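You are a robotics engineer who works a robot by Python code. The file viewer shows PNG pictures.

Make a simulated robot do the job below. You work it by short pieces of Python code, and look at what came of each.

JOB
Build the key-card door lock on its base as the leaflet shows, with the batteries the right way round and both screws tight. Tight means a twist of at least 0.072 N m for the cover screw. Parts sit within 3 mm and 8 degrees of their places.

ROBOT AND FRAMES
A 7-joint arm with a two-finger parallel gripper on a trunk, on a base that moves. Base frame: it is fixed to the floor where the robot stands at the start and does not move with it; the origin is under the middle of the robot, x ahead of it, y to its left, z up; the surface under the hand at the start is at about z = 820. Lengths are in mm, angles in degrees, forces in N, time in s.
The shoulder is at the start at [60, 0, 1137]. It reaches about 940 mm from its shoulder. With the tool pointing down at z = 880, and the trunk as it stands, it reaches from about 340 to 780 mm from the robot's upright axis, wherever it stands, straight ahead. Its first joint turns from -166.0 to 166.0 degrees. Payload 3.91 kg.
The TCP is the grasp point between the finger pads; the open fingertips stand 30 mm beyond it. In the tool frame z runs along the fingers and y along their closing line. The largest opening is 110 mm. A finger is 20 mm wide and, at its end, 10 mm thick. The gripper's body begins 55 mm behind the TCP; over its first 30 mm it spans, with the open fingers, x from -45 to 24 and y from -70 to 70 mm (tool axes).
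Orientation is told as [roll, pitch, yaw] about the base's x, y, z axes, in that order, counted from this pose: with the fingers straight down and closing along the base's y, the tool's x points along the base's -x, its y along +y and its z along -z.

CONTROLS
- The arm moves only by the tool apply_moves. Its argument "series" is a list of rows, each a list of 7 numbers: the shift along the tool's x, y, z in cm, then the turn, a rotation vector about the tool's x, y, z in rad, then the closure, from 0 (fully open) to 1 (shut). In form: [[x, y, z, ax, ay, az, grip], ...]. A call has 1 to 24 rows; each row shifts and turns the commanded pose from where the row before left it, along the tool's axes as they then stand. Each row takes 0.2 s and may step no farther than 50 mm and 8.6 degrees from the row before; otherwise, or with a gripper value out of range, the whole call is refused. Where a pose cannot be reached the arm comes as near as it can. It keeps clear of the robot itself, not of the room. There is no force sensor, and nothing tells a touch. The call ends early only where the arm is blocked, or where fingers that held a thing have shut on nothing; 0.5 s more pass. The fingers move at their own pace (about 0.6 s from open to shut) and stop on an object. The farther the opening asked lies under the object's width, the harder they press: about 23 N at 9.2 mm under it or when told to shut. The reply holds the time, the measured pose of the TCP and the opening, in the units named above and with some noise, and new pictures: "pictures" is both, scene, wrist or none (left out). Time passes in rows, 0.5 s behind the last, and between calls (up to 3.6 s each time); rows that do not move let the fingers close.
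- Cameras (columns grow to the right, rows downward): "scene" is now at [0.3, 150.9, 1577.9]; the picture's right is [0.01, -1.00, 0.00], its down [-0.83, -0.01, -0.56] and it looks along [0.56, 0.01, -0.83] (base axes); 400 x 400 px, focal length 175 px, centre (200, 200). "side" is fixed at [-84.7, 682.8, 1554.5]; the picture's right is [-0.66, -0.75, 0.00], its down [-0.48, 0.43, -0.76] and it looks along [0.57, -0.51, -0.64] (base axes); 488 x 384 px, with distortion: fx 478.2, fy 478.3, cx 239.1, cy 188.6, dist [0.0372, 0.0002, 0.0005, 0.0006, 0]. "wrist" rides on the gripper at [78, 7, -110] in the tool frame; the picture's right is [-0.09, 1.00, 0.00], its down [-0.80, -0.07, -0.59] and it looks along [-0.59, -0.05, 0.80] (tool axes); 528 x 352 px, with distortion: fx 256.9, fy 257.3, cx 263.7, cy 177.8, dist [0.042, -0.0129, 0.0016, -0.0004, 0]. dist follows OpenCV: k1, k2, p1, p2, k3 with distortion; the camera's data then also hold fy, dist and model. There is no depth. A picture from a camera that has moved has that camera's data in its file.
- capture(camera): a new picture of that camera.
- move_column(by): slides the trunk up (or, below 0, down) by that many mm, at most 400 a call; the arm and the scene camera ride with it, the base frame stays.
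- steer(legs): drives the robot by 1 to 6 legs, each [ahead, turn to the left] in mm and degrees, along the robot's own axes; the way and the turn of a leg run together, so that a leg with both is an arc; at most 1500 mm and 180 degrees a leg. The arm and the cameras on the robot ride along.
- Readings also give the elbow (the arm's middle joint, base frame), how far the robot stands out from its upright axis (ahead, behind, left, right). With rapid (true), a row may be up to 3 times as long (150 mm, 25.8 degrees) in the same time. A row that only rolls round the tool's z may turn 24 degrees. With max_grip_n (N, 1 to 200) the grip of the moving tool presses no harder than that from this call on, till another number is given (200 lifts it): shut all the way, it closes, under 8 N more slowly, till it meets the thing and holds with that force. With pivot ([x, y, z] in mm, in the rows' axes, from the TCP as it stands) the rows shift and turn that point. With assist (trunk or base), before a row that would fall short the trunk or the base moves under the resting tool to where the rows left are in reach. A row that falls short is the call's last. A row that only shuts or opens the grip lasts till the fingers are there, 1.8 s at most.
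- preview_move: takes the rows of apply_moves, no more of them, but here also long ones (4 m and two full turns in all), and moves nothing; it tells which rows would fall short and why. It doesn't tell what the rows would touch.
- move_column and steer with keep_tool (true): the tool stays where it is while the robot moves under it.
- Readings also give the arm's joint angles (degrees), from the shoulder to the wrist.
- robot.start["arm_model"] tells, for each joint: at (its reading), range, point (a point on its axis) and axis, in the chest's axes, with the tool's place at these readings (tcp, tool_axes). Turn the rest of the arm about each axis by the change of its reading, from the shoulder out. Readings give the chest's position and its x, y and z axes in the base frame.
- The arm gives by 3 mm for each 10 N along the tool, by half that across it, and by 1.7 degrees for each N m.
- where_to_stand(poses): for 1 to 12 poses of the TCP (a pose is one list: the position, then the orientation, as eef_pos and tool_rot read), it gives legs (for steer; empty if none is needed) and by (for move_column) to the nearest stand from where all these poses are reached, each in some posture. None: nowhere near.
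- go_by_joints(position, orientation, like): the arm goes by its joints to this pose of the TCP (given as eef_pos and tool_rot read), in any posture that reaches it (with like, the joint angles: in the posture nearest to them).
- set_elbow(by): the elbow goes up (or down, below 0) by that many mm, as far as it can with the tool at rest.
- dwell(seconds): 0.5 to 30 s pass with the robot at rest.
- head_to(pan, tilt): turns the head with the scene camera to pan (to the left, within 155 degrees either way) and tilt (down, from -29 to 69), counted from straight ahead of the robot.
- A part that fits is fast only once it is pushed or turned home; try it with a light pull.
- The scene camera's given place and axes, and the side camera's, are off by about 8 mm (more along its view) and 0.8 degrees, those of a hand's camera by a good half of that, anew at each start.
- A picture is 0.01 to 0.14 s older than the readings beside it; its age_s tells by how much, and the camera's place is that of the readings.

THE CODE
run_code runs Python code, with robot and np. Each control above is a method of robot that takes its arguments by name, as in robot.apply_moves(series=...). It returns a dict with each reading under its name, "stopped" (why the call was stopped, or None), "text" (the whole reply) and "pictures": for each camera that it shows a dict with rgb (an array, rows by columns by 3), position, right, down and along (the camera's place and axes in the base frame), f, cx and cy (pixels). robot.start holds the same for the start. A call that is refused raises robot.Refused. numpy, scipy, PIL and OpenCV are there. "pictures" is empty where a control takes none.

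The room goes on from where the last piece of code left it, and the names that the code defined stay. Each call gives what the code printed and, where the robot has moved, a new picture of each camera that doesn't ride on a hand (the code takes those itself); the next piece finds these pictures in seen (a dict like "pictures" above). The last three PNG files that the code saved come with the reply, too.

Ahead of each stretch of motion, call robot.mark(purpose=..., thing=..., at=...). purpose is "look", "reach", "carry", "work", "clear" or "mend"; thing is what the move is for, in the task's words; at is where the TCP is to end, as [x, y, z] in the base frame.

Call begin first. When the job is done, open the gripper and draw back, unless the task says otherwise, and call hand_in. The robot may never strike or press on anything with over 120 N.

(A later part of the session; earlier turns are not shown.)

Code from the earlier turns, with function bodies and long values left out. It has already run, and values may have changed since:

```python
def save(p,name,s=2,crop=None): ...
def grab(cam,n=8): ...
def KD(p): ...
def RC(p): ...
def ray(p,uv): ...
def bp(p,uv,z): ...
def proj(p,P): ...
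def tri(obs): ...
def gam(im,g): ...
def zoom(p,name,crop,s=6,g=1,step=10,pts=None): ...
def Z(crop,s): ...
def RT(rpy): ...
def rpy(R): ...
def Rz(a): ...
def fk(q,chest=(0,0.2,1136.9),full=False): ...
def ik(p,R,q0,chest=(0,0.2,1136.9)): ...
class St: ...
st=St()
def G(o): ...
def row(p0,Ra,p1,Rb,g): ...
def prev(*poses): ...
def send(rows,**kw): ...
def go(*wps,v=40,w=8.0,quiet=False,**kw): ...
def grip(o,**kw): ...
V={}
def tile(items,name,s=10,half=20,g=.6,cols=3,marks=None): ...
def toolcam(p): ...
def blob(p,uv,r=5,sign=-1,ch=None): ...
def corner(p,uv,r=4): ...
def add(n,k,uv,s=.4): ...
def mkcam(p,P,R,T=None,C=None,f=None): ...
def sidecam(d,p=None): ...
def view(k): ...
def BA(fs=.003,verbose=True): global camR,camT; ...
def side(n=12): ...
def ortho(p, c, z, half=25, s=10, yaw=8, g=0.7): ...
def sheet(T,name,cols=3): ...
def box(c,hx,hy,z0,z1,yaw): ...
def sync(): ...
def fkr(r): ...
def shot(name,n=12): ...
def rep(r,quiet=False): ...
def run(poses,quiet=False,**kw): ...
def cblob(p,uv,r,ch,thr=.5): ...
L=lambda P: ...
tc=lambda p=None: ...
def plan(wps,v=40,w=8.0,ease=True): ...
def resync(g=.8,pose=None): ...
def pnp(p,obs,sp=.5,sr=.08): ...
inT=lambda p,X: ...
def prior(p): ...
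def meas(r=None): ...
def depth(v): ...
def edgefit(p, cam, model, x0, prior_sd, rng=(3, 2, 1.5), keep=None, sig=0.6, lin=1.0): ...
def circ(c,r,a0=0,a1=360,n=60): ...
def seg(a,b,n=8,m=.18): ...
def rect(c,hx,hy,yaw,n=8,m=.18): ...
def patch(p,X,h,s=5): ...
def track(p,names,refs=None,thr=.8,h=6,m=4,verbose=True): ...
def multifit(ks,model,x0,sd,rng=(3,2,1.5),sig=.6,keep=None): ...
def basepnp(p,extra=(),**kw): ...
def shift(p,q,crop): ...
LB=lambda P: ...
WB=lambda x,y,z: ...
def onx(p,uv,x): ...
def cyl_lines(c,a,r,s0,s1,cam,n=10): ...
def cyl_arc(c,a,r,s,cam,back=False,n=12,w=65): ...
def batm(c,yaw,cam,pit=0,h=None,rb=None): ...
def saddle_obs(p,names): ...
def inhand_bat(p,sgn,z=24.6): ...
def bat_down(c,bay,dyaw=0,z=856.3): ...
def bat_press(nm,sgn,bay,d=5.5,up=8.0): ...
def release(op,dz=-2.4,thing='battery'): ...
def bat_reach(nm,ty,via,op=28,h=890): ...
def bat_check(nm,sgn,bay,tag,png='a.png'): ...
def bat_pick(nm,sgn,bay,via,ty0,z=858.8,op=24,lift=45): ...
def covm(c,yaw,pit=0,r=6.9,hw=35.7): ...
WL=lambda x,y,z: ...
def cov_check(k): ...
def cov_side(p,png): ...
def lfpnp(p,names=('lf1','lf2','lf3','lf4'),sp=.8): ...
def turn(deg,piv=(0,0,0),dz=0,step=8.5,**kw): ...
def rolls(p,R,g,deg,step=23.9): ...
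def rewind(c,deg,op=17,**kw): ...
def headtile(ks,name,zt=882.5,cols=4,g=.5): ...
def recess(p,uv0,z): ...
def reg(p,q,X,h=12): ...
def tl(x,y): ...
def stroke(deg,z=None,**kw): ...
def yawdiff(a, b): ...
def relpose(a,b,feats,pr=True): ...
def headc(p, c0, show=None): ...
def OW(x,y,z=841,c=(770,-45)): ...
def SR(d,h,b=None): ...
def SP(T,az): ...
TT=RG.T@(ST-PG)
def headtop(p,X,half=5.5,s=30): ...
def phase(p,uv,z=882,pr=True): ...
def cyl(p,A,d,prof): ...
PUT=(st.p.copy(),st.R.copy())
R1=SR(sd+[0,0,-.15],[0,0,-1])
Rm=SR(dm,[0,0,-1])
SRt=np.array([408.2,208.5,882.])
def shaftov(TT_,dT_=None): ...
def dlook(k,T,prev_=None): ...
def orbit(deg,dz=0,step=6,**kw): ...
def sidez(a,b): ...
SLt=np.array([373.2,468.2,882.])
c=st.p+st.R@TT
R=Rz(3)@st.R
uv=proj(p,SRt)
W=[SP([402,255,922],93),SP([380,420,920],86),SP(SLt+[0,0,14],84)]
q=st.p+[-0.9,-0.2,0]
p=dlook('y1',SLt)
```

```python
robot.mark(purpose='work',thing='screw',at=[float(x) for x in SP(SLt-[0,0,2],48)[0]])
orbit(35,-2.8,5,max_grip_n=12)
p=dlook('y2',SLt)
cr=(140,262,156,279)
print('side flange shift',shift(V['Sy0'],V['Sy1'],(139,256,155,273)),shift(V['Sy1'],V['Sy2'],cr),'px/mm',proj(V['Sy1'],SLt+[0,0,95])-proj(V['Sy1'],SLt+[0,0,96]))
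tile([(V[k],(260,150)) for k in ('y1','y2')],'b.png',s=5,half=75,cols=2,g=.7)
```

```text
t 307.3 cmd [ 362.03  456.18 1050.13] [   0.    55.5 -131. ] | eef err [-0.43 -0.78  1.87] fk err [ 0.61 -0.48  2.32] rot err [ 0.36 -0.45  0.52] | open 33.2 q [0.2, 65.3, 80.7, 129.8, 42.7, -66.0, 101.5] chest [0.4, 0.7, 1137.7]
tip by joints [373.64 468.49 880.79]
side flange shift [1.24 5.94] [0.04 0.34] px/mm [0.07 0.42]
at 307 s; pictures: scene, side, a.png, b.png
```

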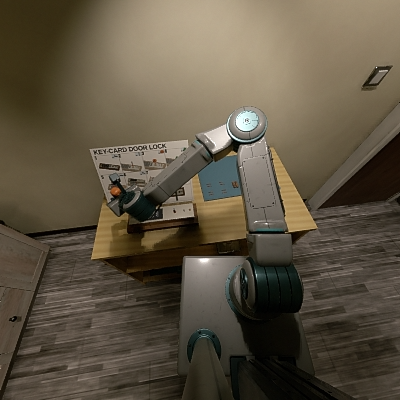

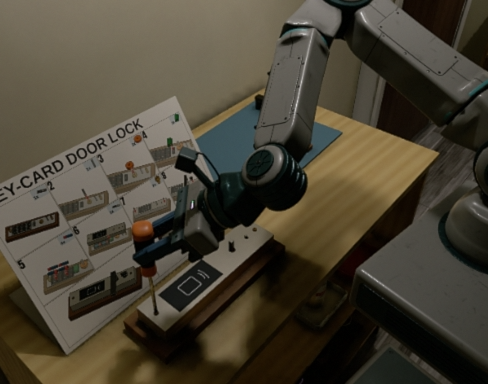

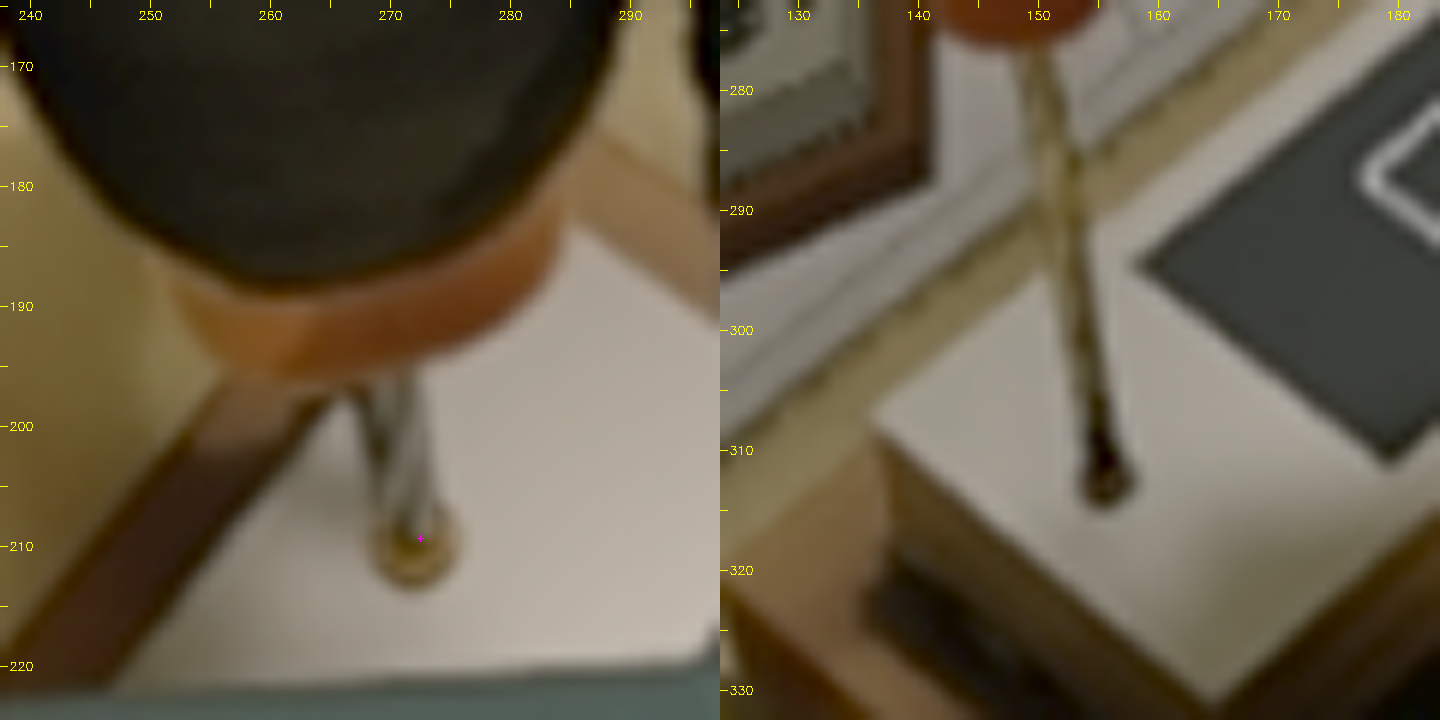

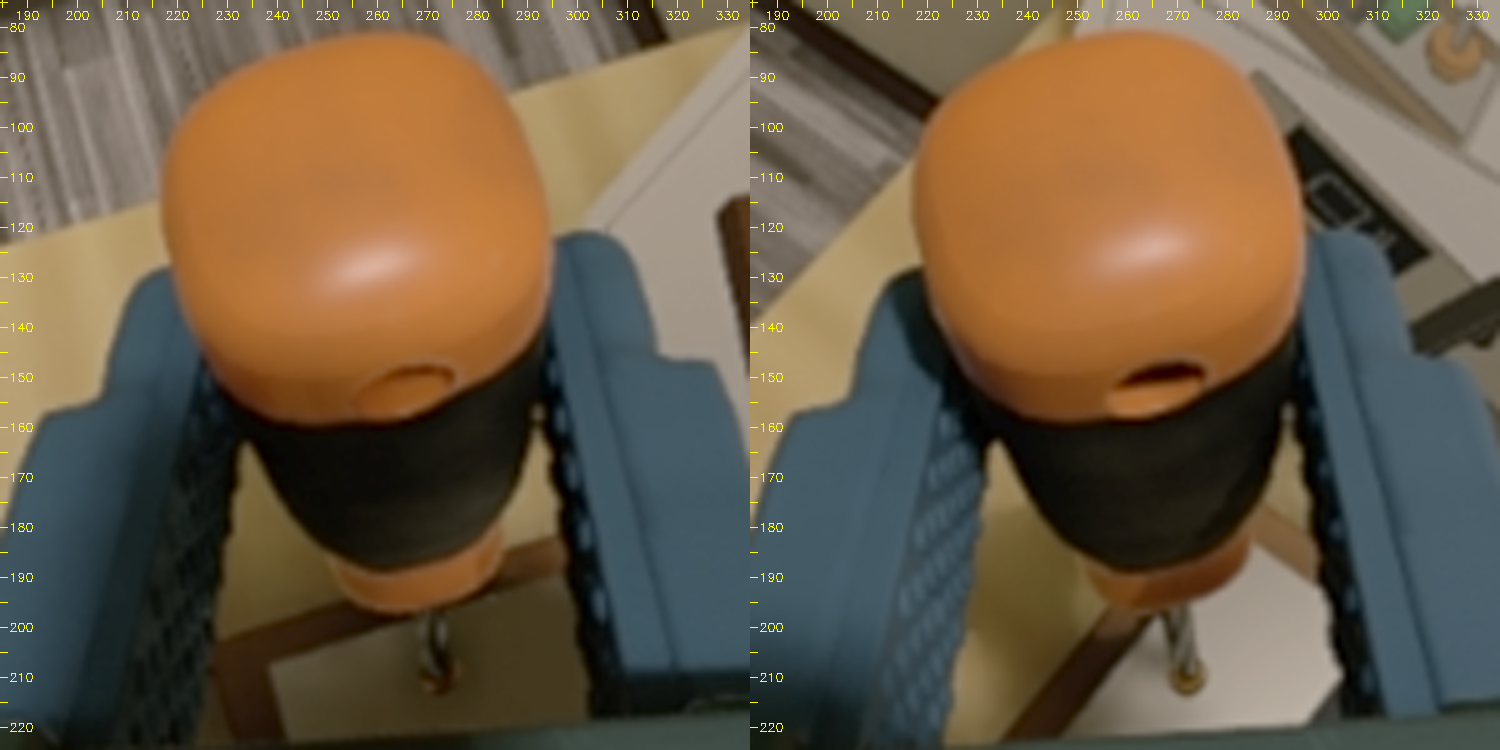

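```python
orbit(15,-0.4,5)
p=dlook('y3',SLt)
print('side flange shift',shift(V['Sy2'],V['Sy3'],cr))
tile([(V[k],(260,150)) for k in ('y2','y3')],'b.png',s=5,half=75,cols=2,g=.7)
tile([(V[k],(265,153)) for k in ('x6','x7','x8','y1','y2','y3')],'c.png',s=14,half=18,cols=3,g=.7)
```

```text
t 308.2 cmd [ 359.32  459.24 1049.73] [   0.    55.5 -146. ] | eef err [-1.02 -0.64  0.97] fk err [-1.58 -1.12  3.3 ] rot err [ 0.37 -0.79  0.7 ] | open 33.8 q [-8.4, 64.8, 79.1, 126.8, 48.1, -81.4, 111.9] chest [-0.5, -0.0, 1139.4]
tip by joints [373.17 468.04 881.12]
side flange shift [-0.15  0.62]
at 308 s; pictures: scene, side, a.png, b.png, c.png
```

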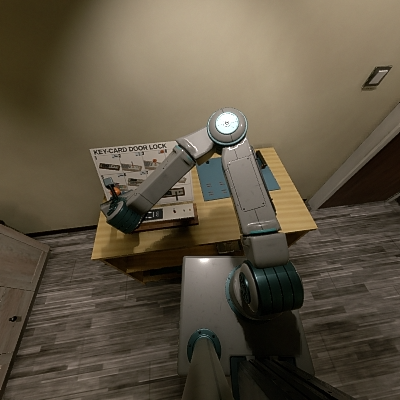

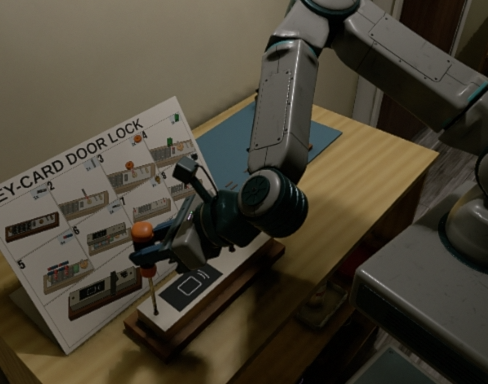

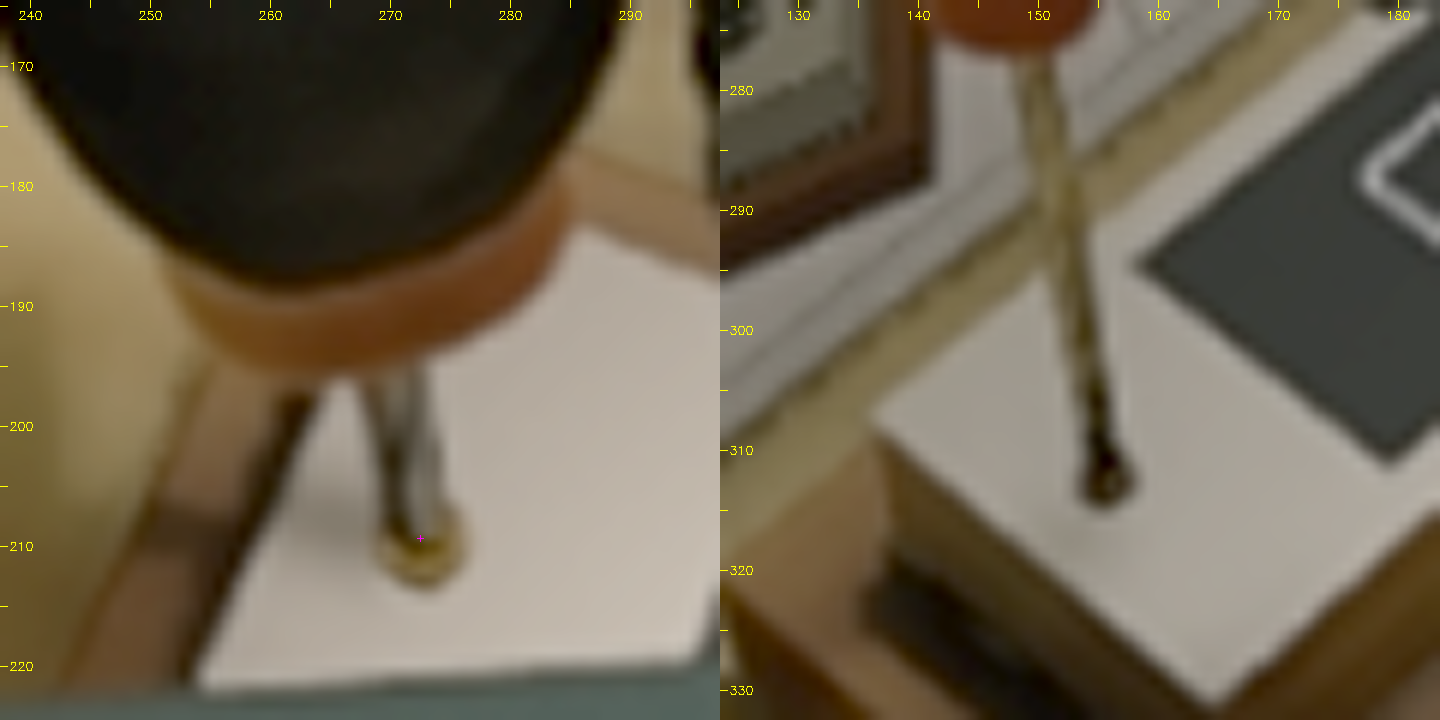

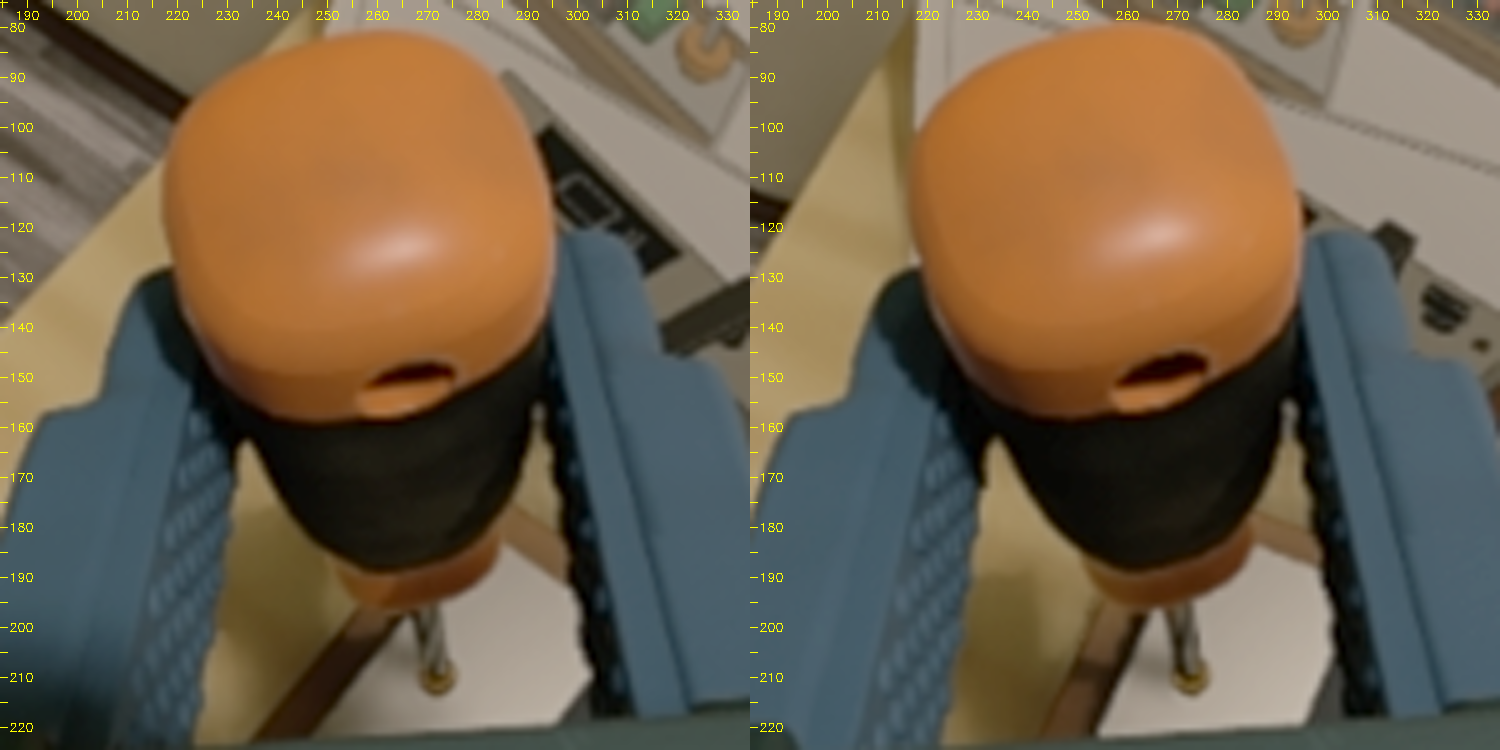

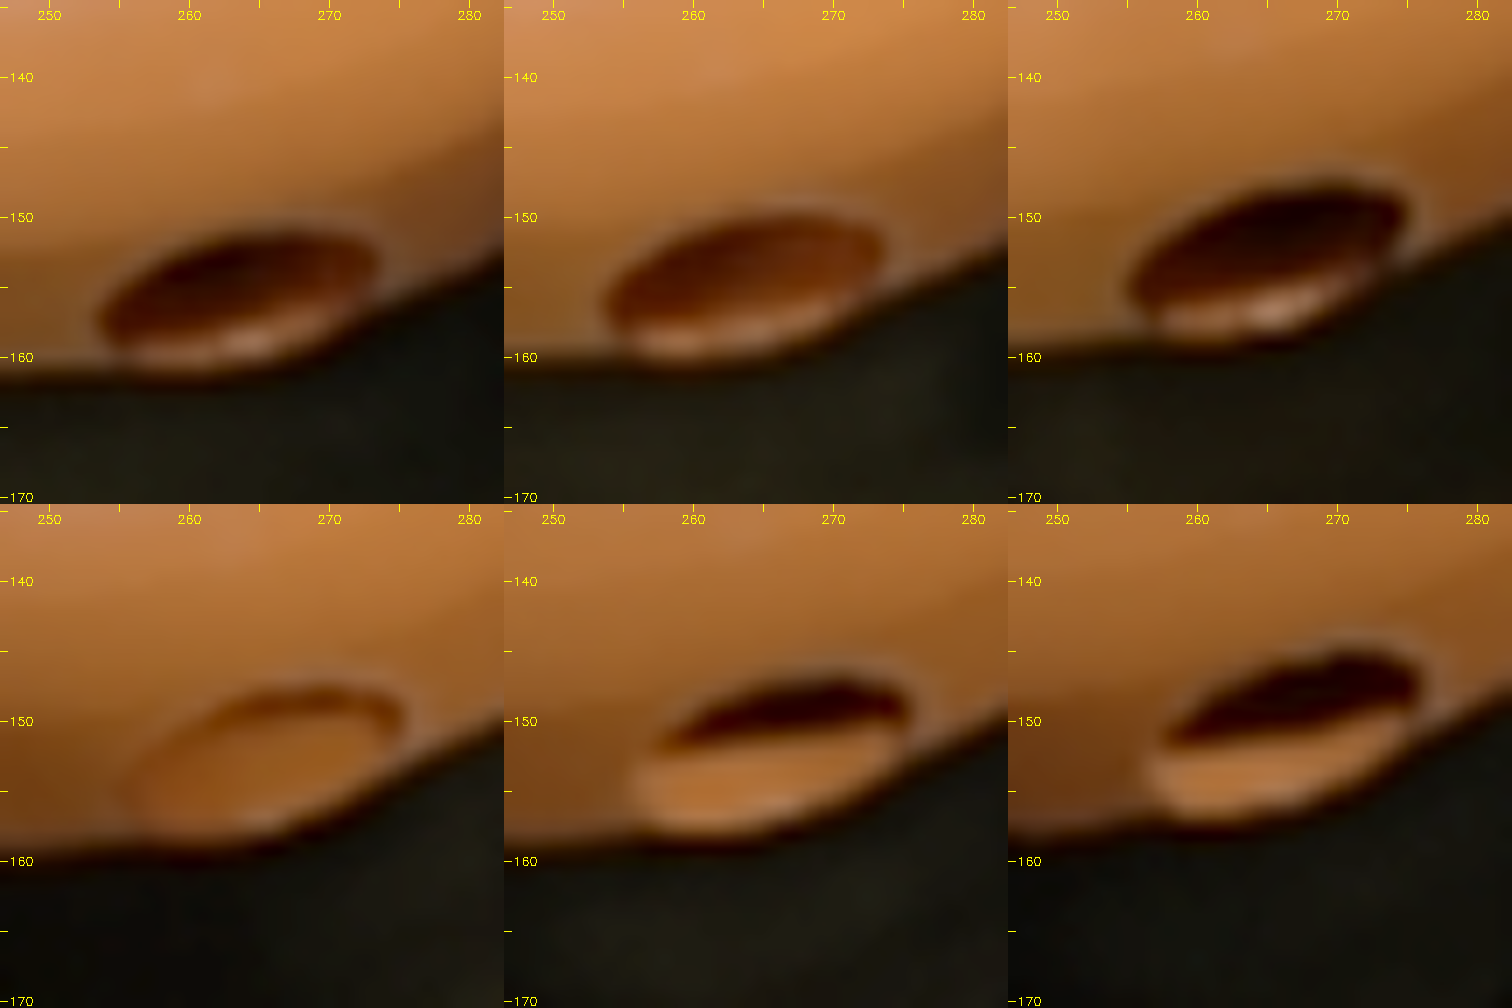

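```python
robot.mark(purpose='carry',thing='screwdriver',at=[float(x) for x in PUT[0]])
c=st.p+st.R@TT; R=Rz(3)@st.R; R2=Rz(6)@st.R
run([(c-R@TT+[0,0,1],R,1.),(c-R@TT+[0,0,5],R,1.),(c-R@TT+[0,0,16],R,1.),(c-R2@TT+[1,1,36],R2,1.)],max_grip_n=200)
p=dlook('y4',SLt); p=shot('y4',40); uv=proj(p,SLt); print(uv)
tile([(V[k],(260,150)) for k in ('x3','y4')],'b.png',s=5,half=75,cols=2,g=.7)
tile([(V['x5'],(272,212)),(V['x9'],(272,215)),(V['y4'],(272,215))],'c.png',s=30,half=7,cols=3,g=.8)
```

```text
t 309.4 cmd [ 361.3   458.93 1085.73] [   0.    55.5 -140. ] | eef err [-0.3   0.27 -1.73] fk err [-1.44  0.97 -1.43] rot err [-0.2  -0.19 -0.08] | open 33.6 q [-3.8, 62.1, 84.2, 126.8, 51.8, -75.2, 104.7] chest [-0.8, 1.2, 1136.9]
tip by joints [373.   469.21 913.25]
[274.13 214.83]
at 309 s; pictures: scene, side, a.png, b.png, c.png
```

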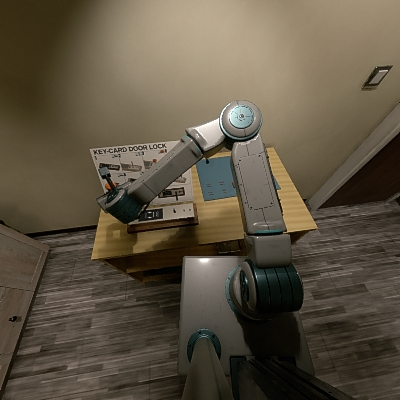

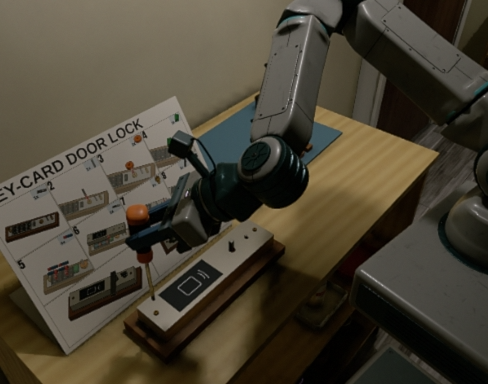

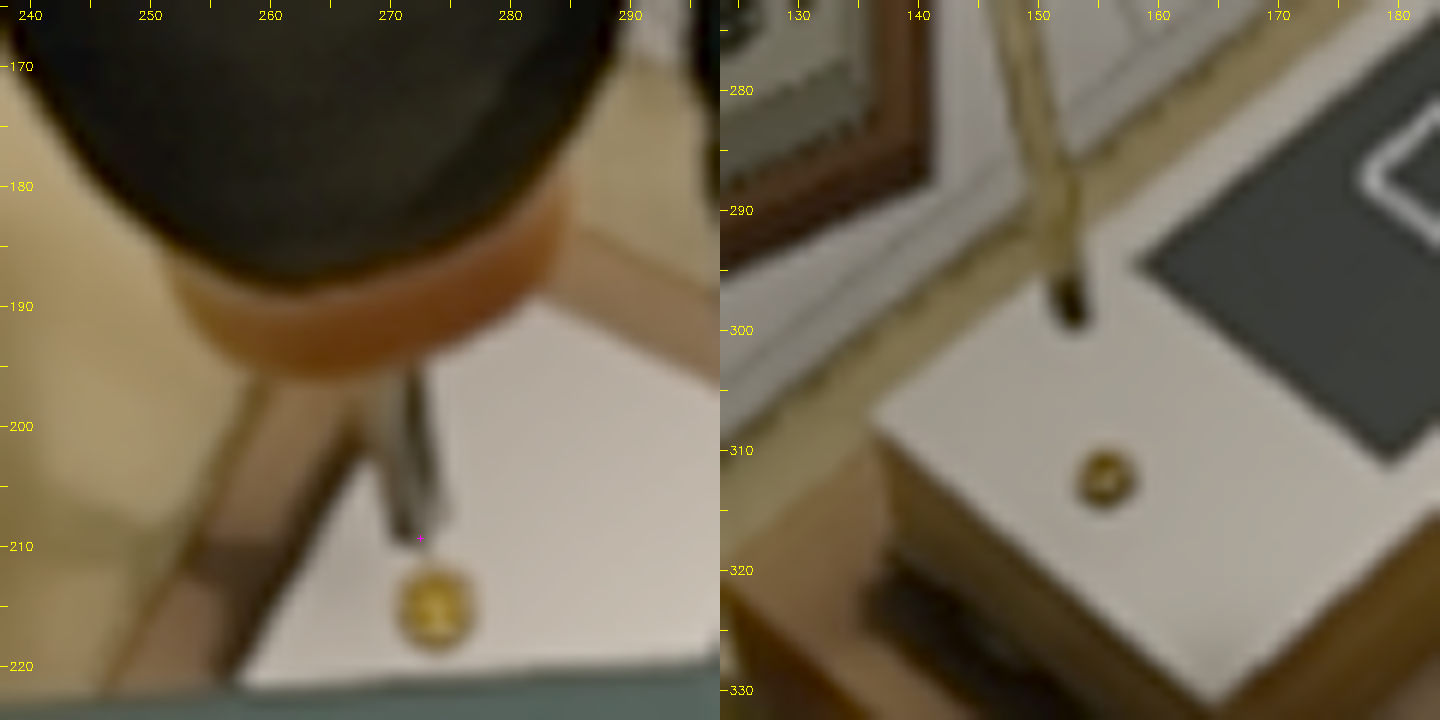

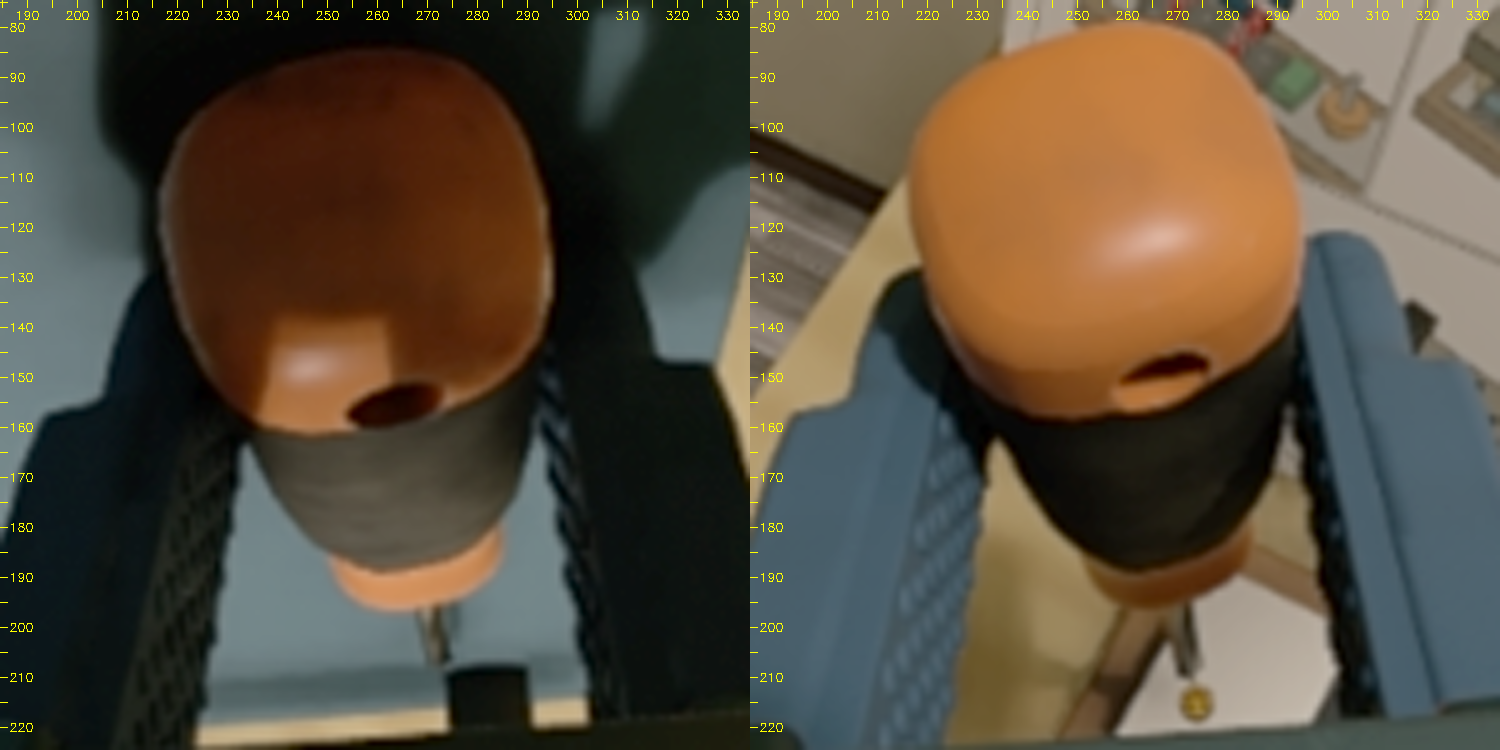

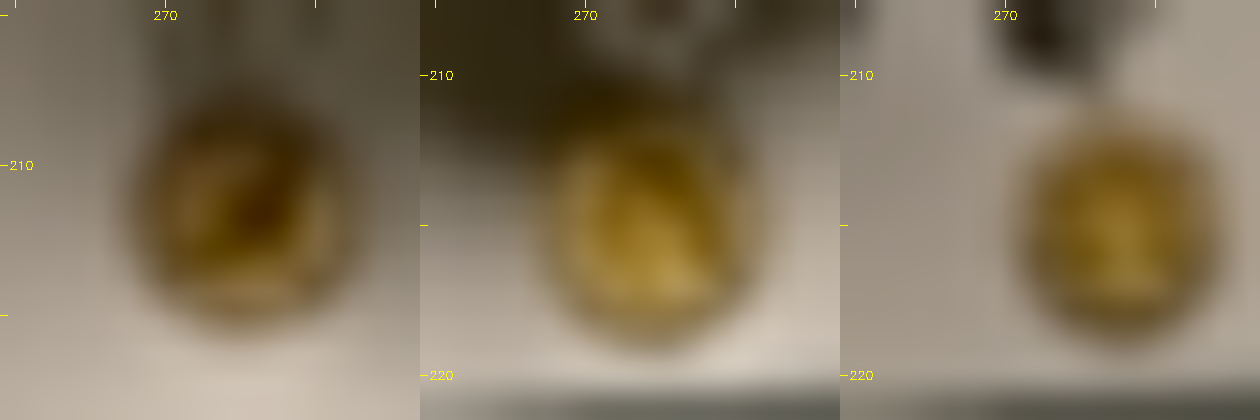

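```python
X=np.array([763,115,835.]); cand=[]
for k,p in V.items():
    if p['rgb'].shape[1]!=528: continue
    uv=proj(p,X); d=(X-p['position'])@p['along']
    if d>0 and 0<uv[0]<528 and 0<uv[1]<240-uv[0]*.066: cand.append((round(d),k,uv.round()))
cand.sort(key=lambda c:c[0]); print(cand)
tile([(V[k],uv) for d,k,uv in cand[:12]],'a.png',s=8,half=25,cols=4,g=.5)
W=[SP([385,400,925],65),SP([420,260,928],100),SP([470,135,920],118),(np.array([610,0,1045.]),Rm),(PUT[0]+[-35,-20,85],R1),(PUT[0]+[-2,-1,18],PUT[1]),PUT]
print(prev(*W))
zoom(V['s17'],'b.png',(395,0,528,150),7,.7); zoom(V['x0'],'c.png',(340,50,470,180),7,.7)
```

```text
[(169, 'B4b', array([222., 210.])), (195, 'B4a2', array([227., 180.])), (204, 'B4a', array([235., 168.])), (238, 'c0', array([170., 220.])), (322, 'd3', array([  7., 231.])), (407, 'w1', array([383., 214.])), (431, 'w5', array([222., 175.])), (498, 'b3', array([160., 146.])), (498, 'b6', array([160., 145.])), (498, 'b7', array([160., 146.])), (499, 'b1', array([159., 136.])), (499, 'b2', array([159., 143.])), (499, 'b4', array([160., 146.])), (500, 'b5', array([159., 139.])), (516, 'b8', array([163., 135.])), (542, 'w0', array([391., 204.]))]
every row is in reach
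at 309 s; pictures: scene, side, a.png, b.png, c.png
```

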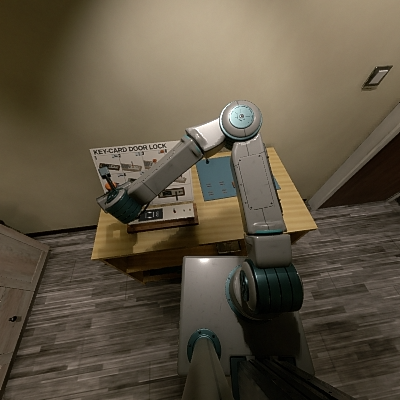

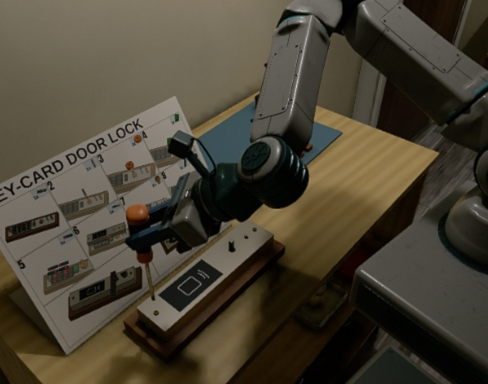

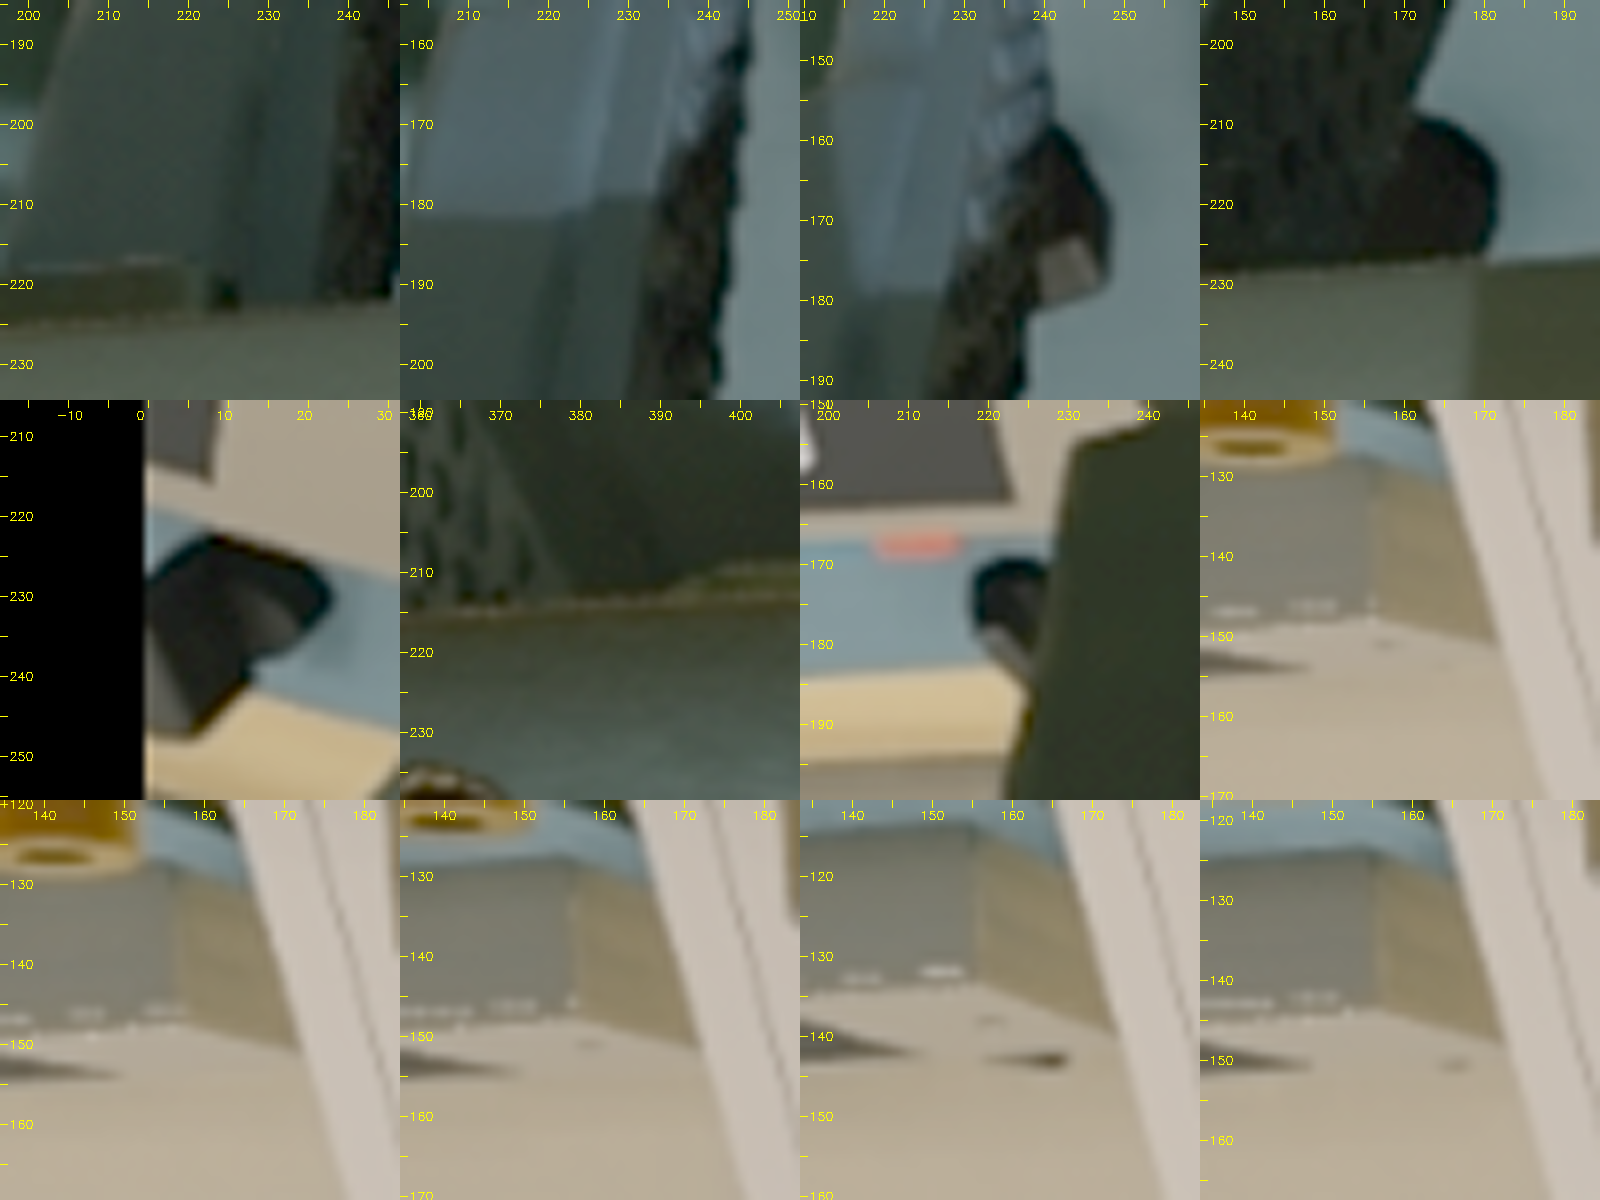

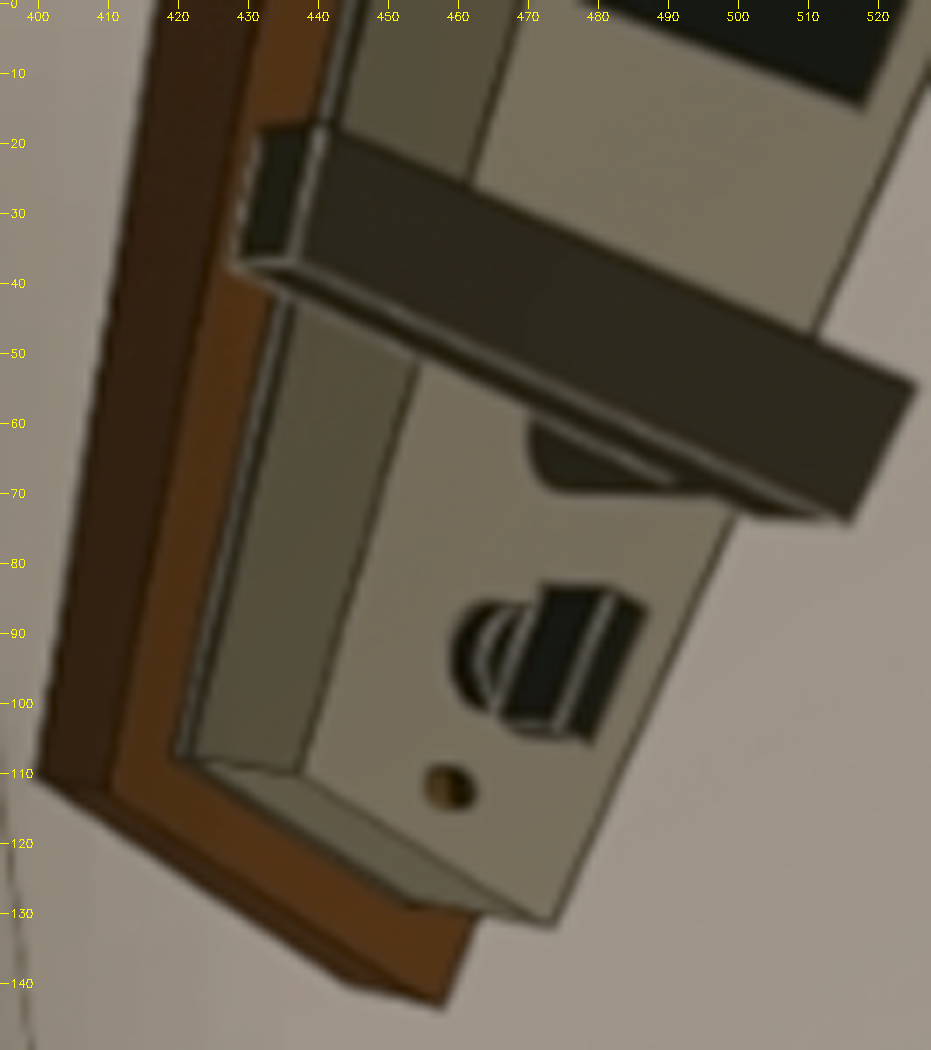

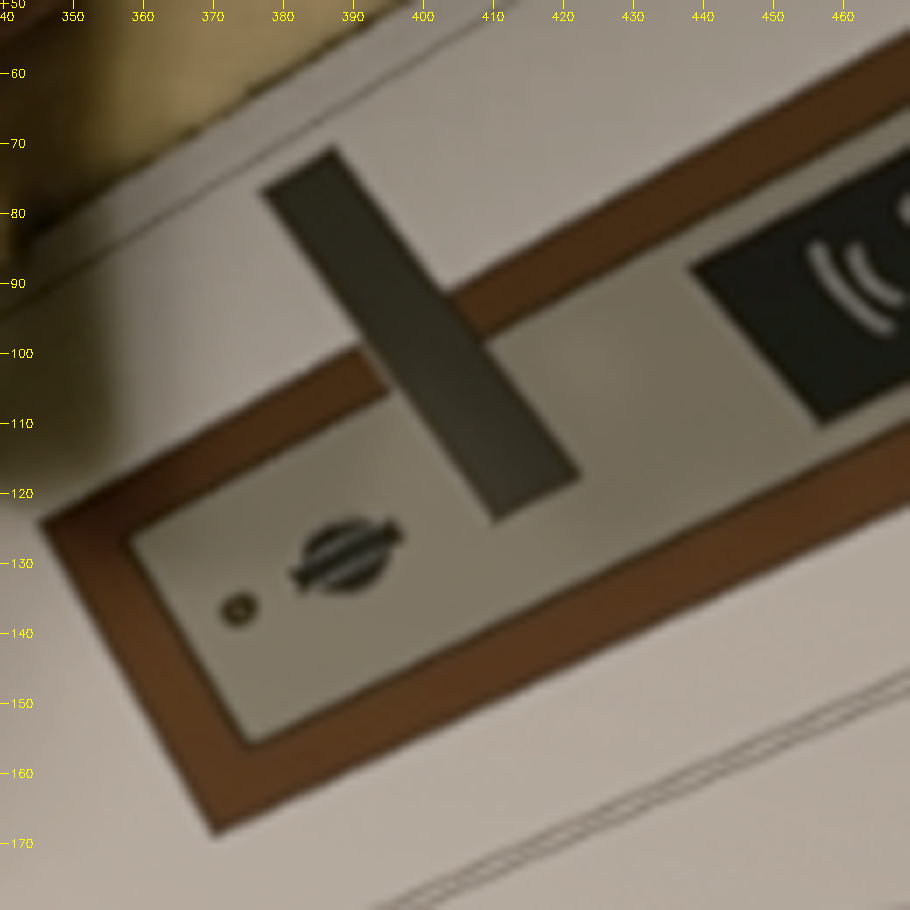

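```python
wp=[(a,b,None) for a,b in W]; wp[-1]=(PUT[0]+[0,0,0.3],PUT[1],None,10)
P=plan(wp,36,7.5); print(np.array([q+R@TT for q,R,g in P]).round()[:,2])
run(P); p=shot('y5',16); print(p['P']-V['x3']['P'],p['P']-V['x2']['P'])
tile([(V[k],(264,150),[proj(tc(),TT)]) for k in ('x3','y5')],'a.png',s=5,half=85,cols=2,g=.7)
sheet([gam(V[k]['rgb'],.7) for k in ('x3','y5')],'b.png',2)
for z in (846,850): 
    A=np.array([bp(V['B4a'],uv,z) for uv in [(244.5,171.5),(247.5,178.5),(240,181)]]); print(A,np.degrees(np.arctan2(*(A[2]-A[1])[1::-1])),np.linalg.norm(A[1]-A[0]))
```

```text
[916. 919. 922. 925. 926. 926. 927. 927. 928. 926. 924. 922. 920. 912. 905. 901. 899. 899. 901. 896. 893. 892. 892. 894. 896. 879. 862. 855. 848. 840. 837.]
t 316.6 cmd [775.13  14.29 860.53] [  0.   -31.89 -82.18] | eef err [ 0.27 -0.49 -1.03] fk err [-0.33 -0.27 -1.28] rot err [ 0.19 -0.14  0.09] | open 33.6 q [-10.4, 81.1, -2.2, 35.9, -32.2, 67.7, 105.9] chest [-0.5, 0.7, 1137.1]
[0.36 0.   0.67] [-0.3  -0.51 -0.47]
[[754.49 110.07 846.  ]
 [752.31 116.53 846.  ]
 [758.09 119.07 846.  ]] 23.734074118481892 6.811612182812229
[[754.2  107.25 850.  ]
 [752.08 113.55 850.  ]
 [757.71 116.02 850.  ]] 23.734074118481566 6.638241663443657
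at 317 s; pictures: scene, side, a.png, b.png
```

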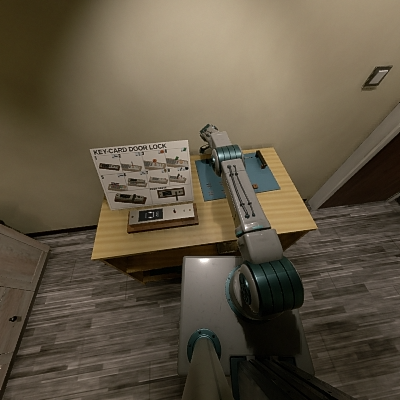

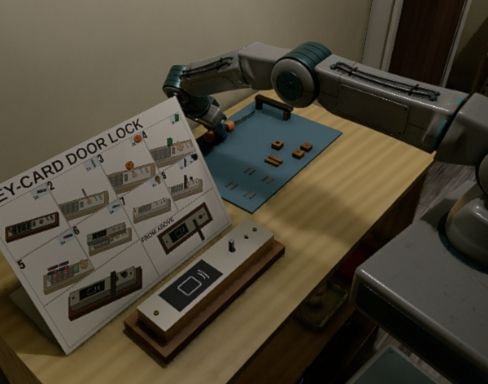

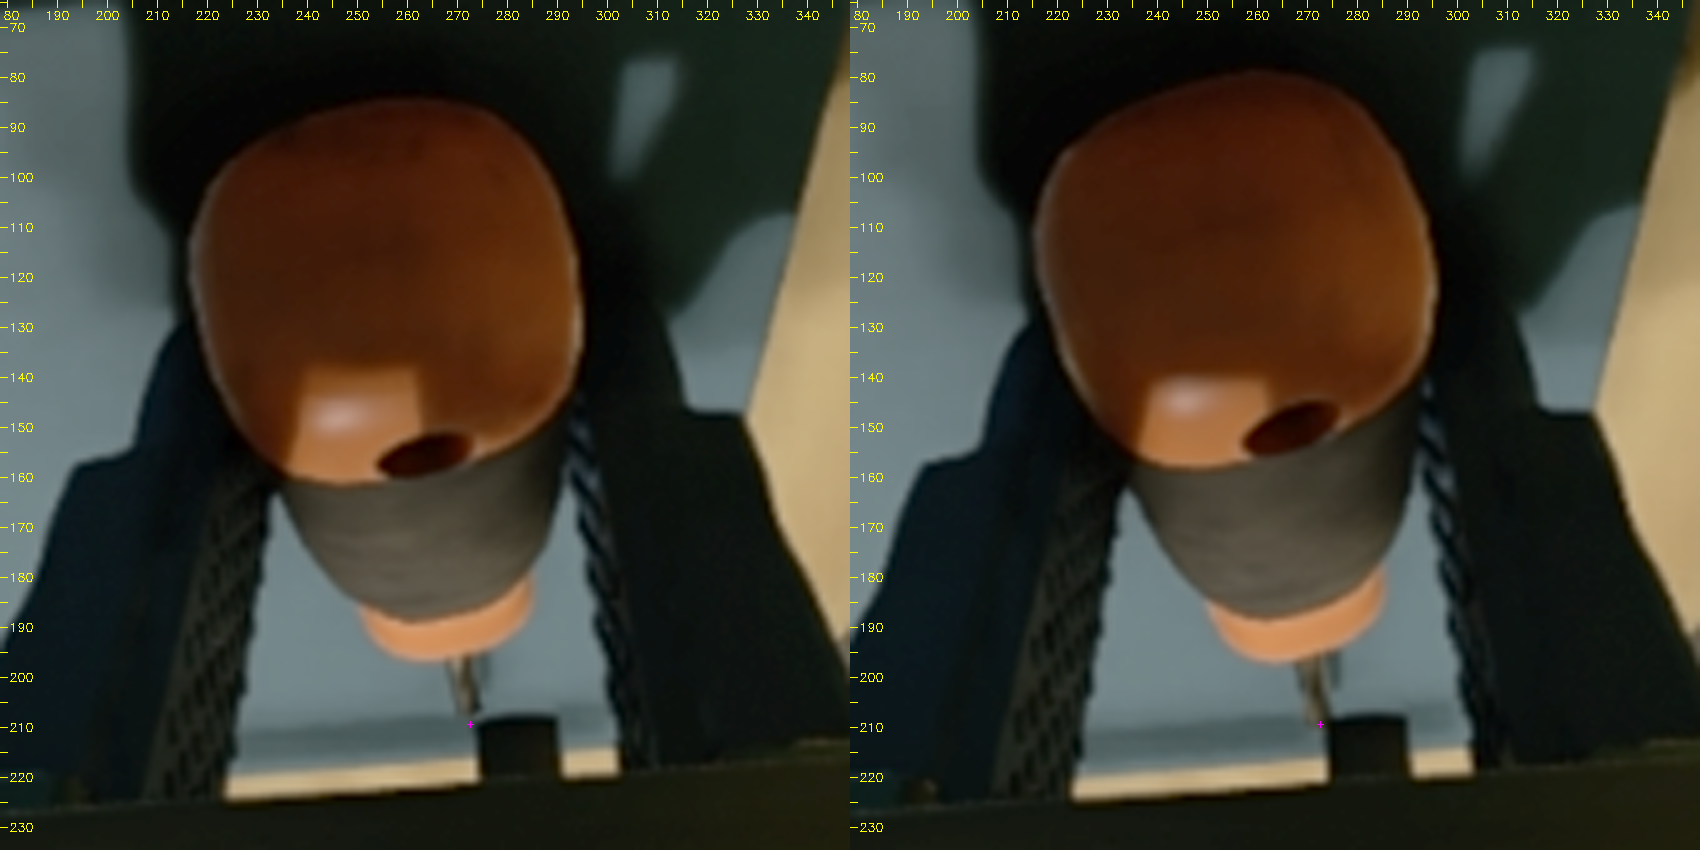

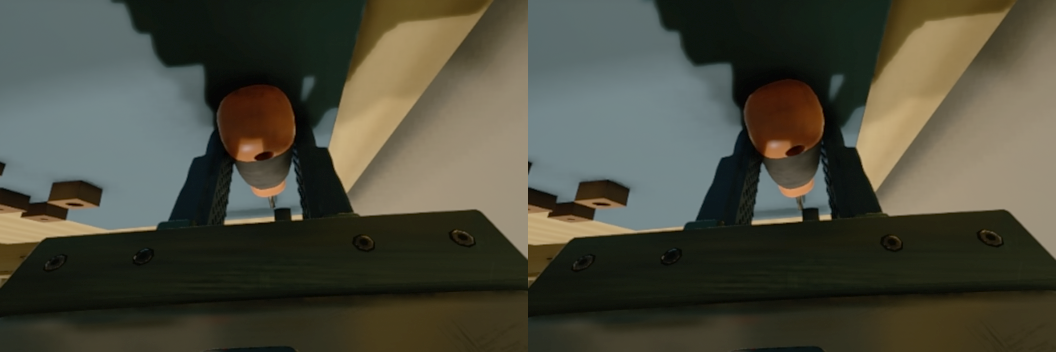

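```python
robot.mark(purpose='clear',thing='screwdriver',at=[float(x) for x in st.p-st.R[:,2]*48+[0,0,6]])
grip(42); shot('y6',8)
TC=np.array([765.,115.8,0])
print(prev((st.p-st.R[:,2]*48+[0,0,6],st.R),([750,80,920],[0,-12,-30]),(TC+[0,0,900],[0,0,21]),(TC+[0,0,866],[0,0,21])))
tile([(V[k],(264,150),None) for k in ('x2','y6')],'a.png',s=5,half=85,cols=2,g=.7)
```

```text
t 317.2 cmd [775.13  14.29 860.53] [  0.   -31.89 -82.18] | eef err [ 0.67 -0.49 -1.13] fk err [ 0.33 -0.23 -1.28] rot err [ 0.2  -0.16  0.14] | open 42.1 q [-10.4, 81.2, -2.2, 35.7, -32.2, 67.7, 105.8] chest [-0.4, 0.6, 1137.2]
every row is in reach
at 317 s; pictures: scene, side, a.png
```

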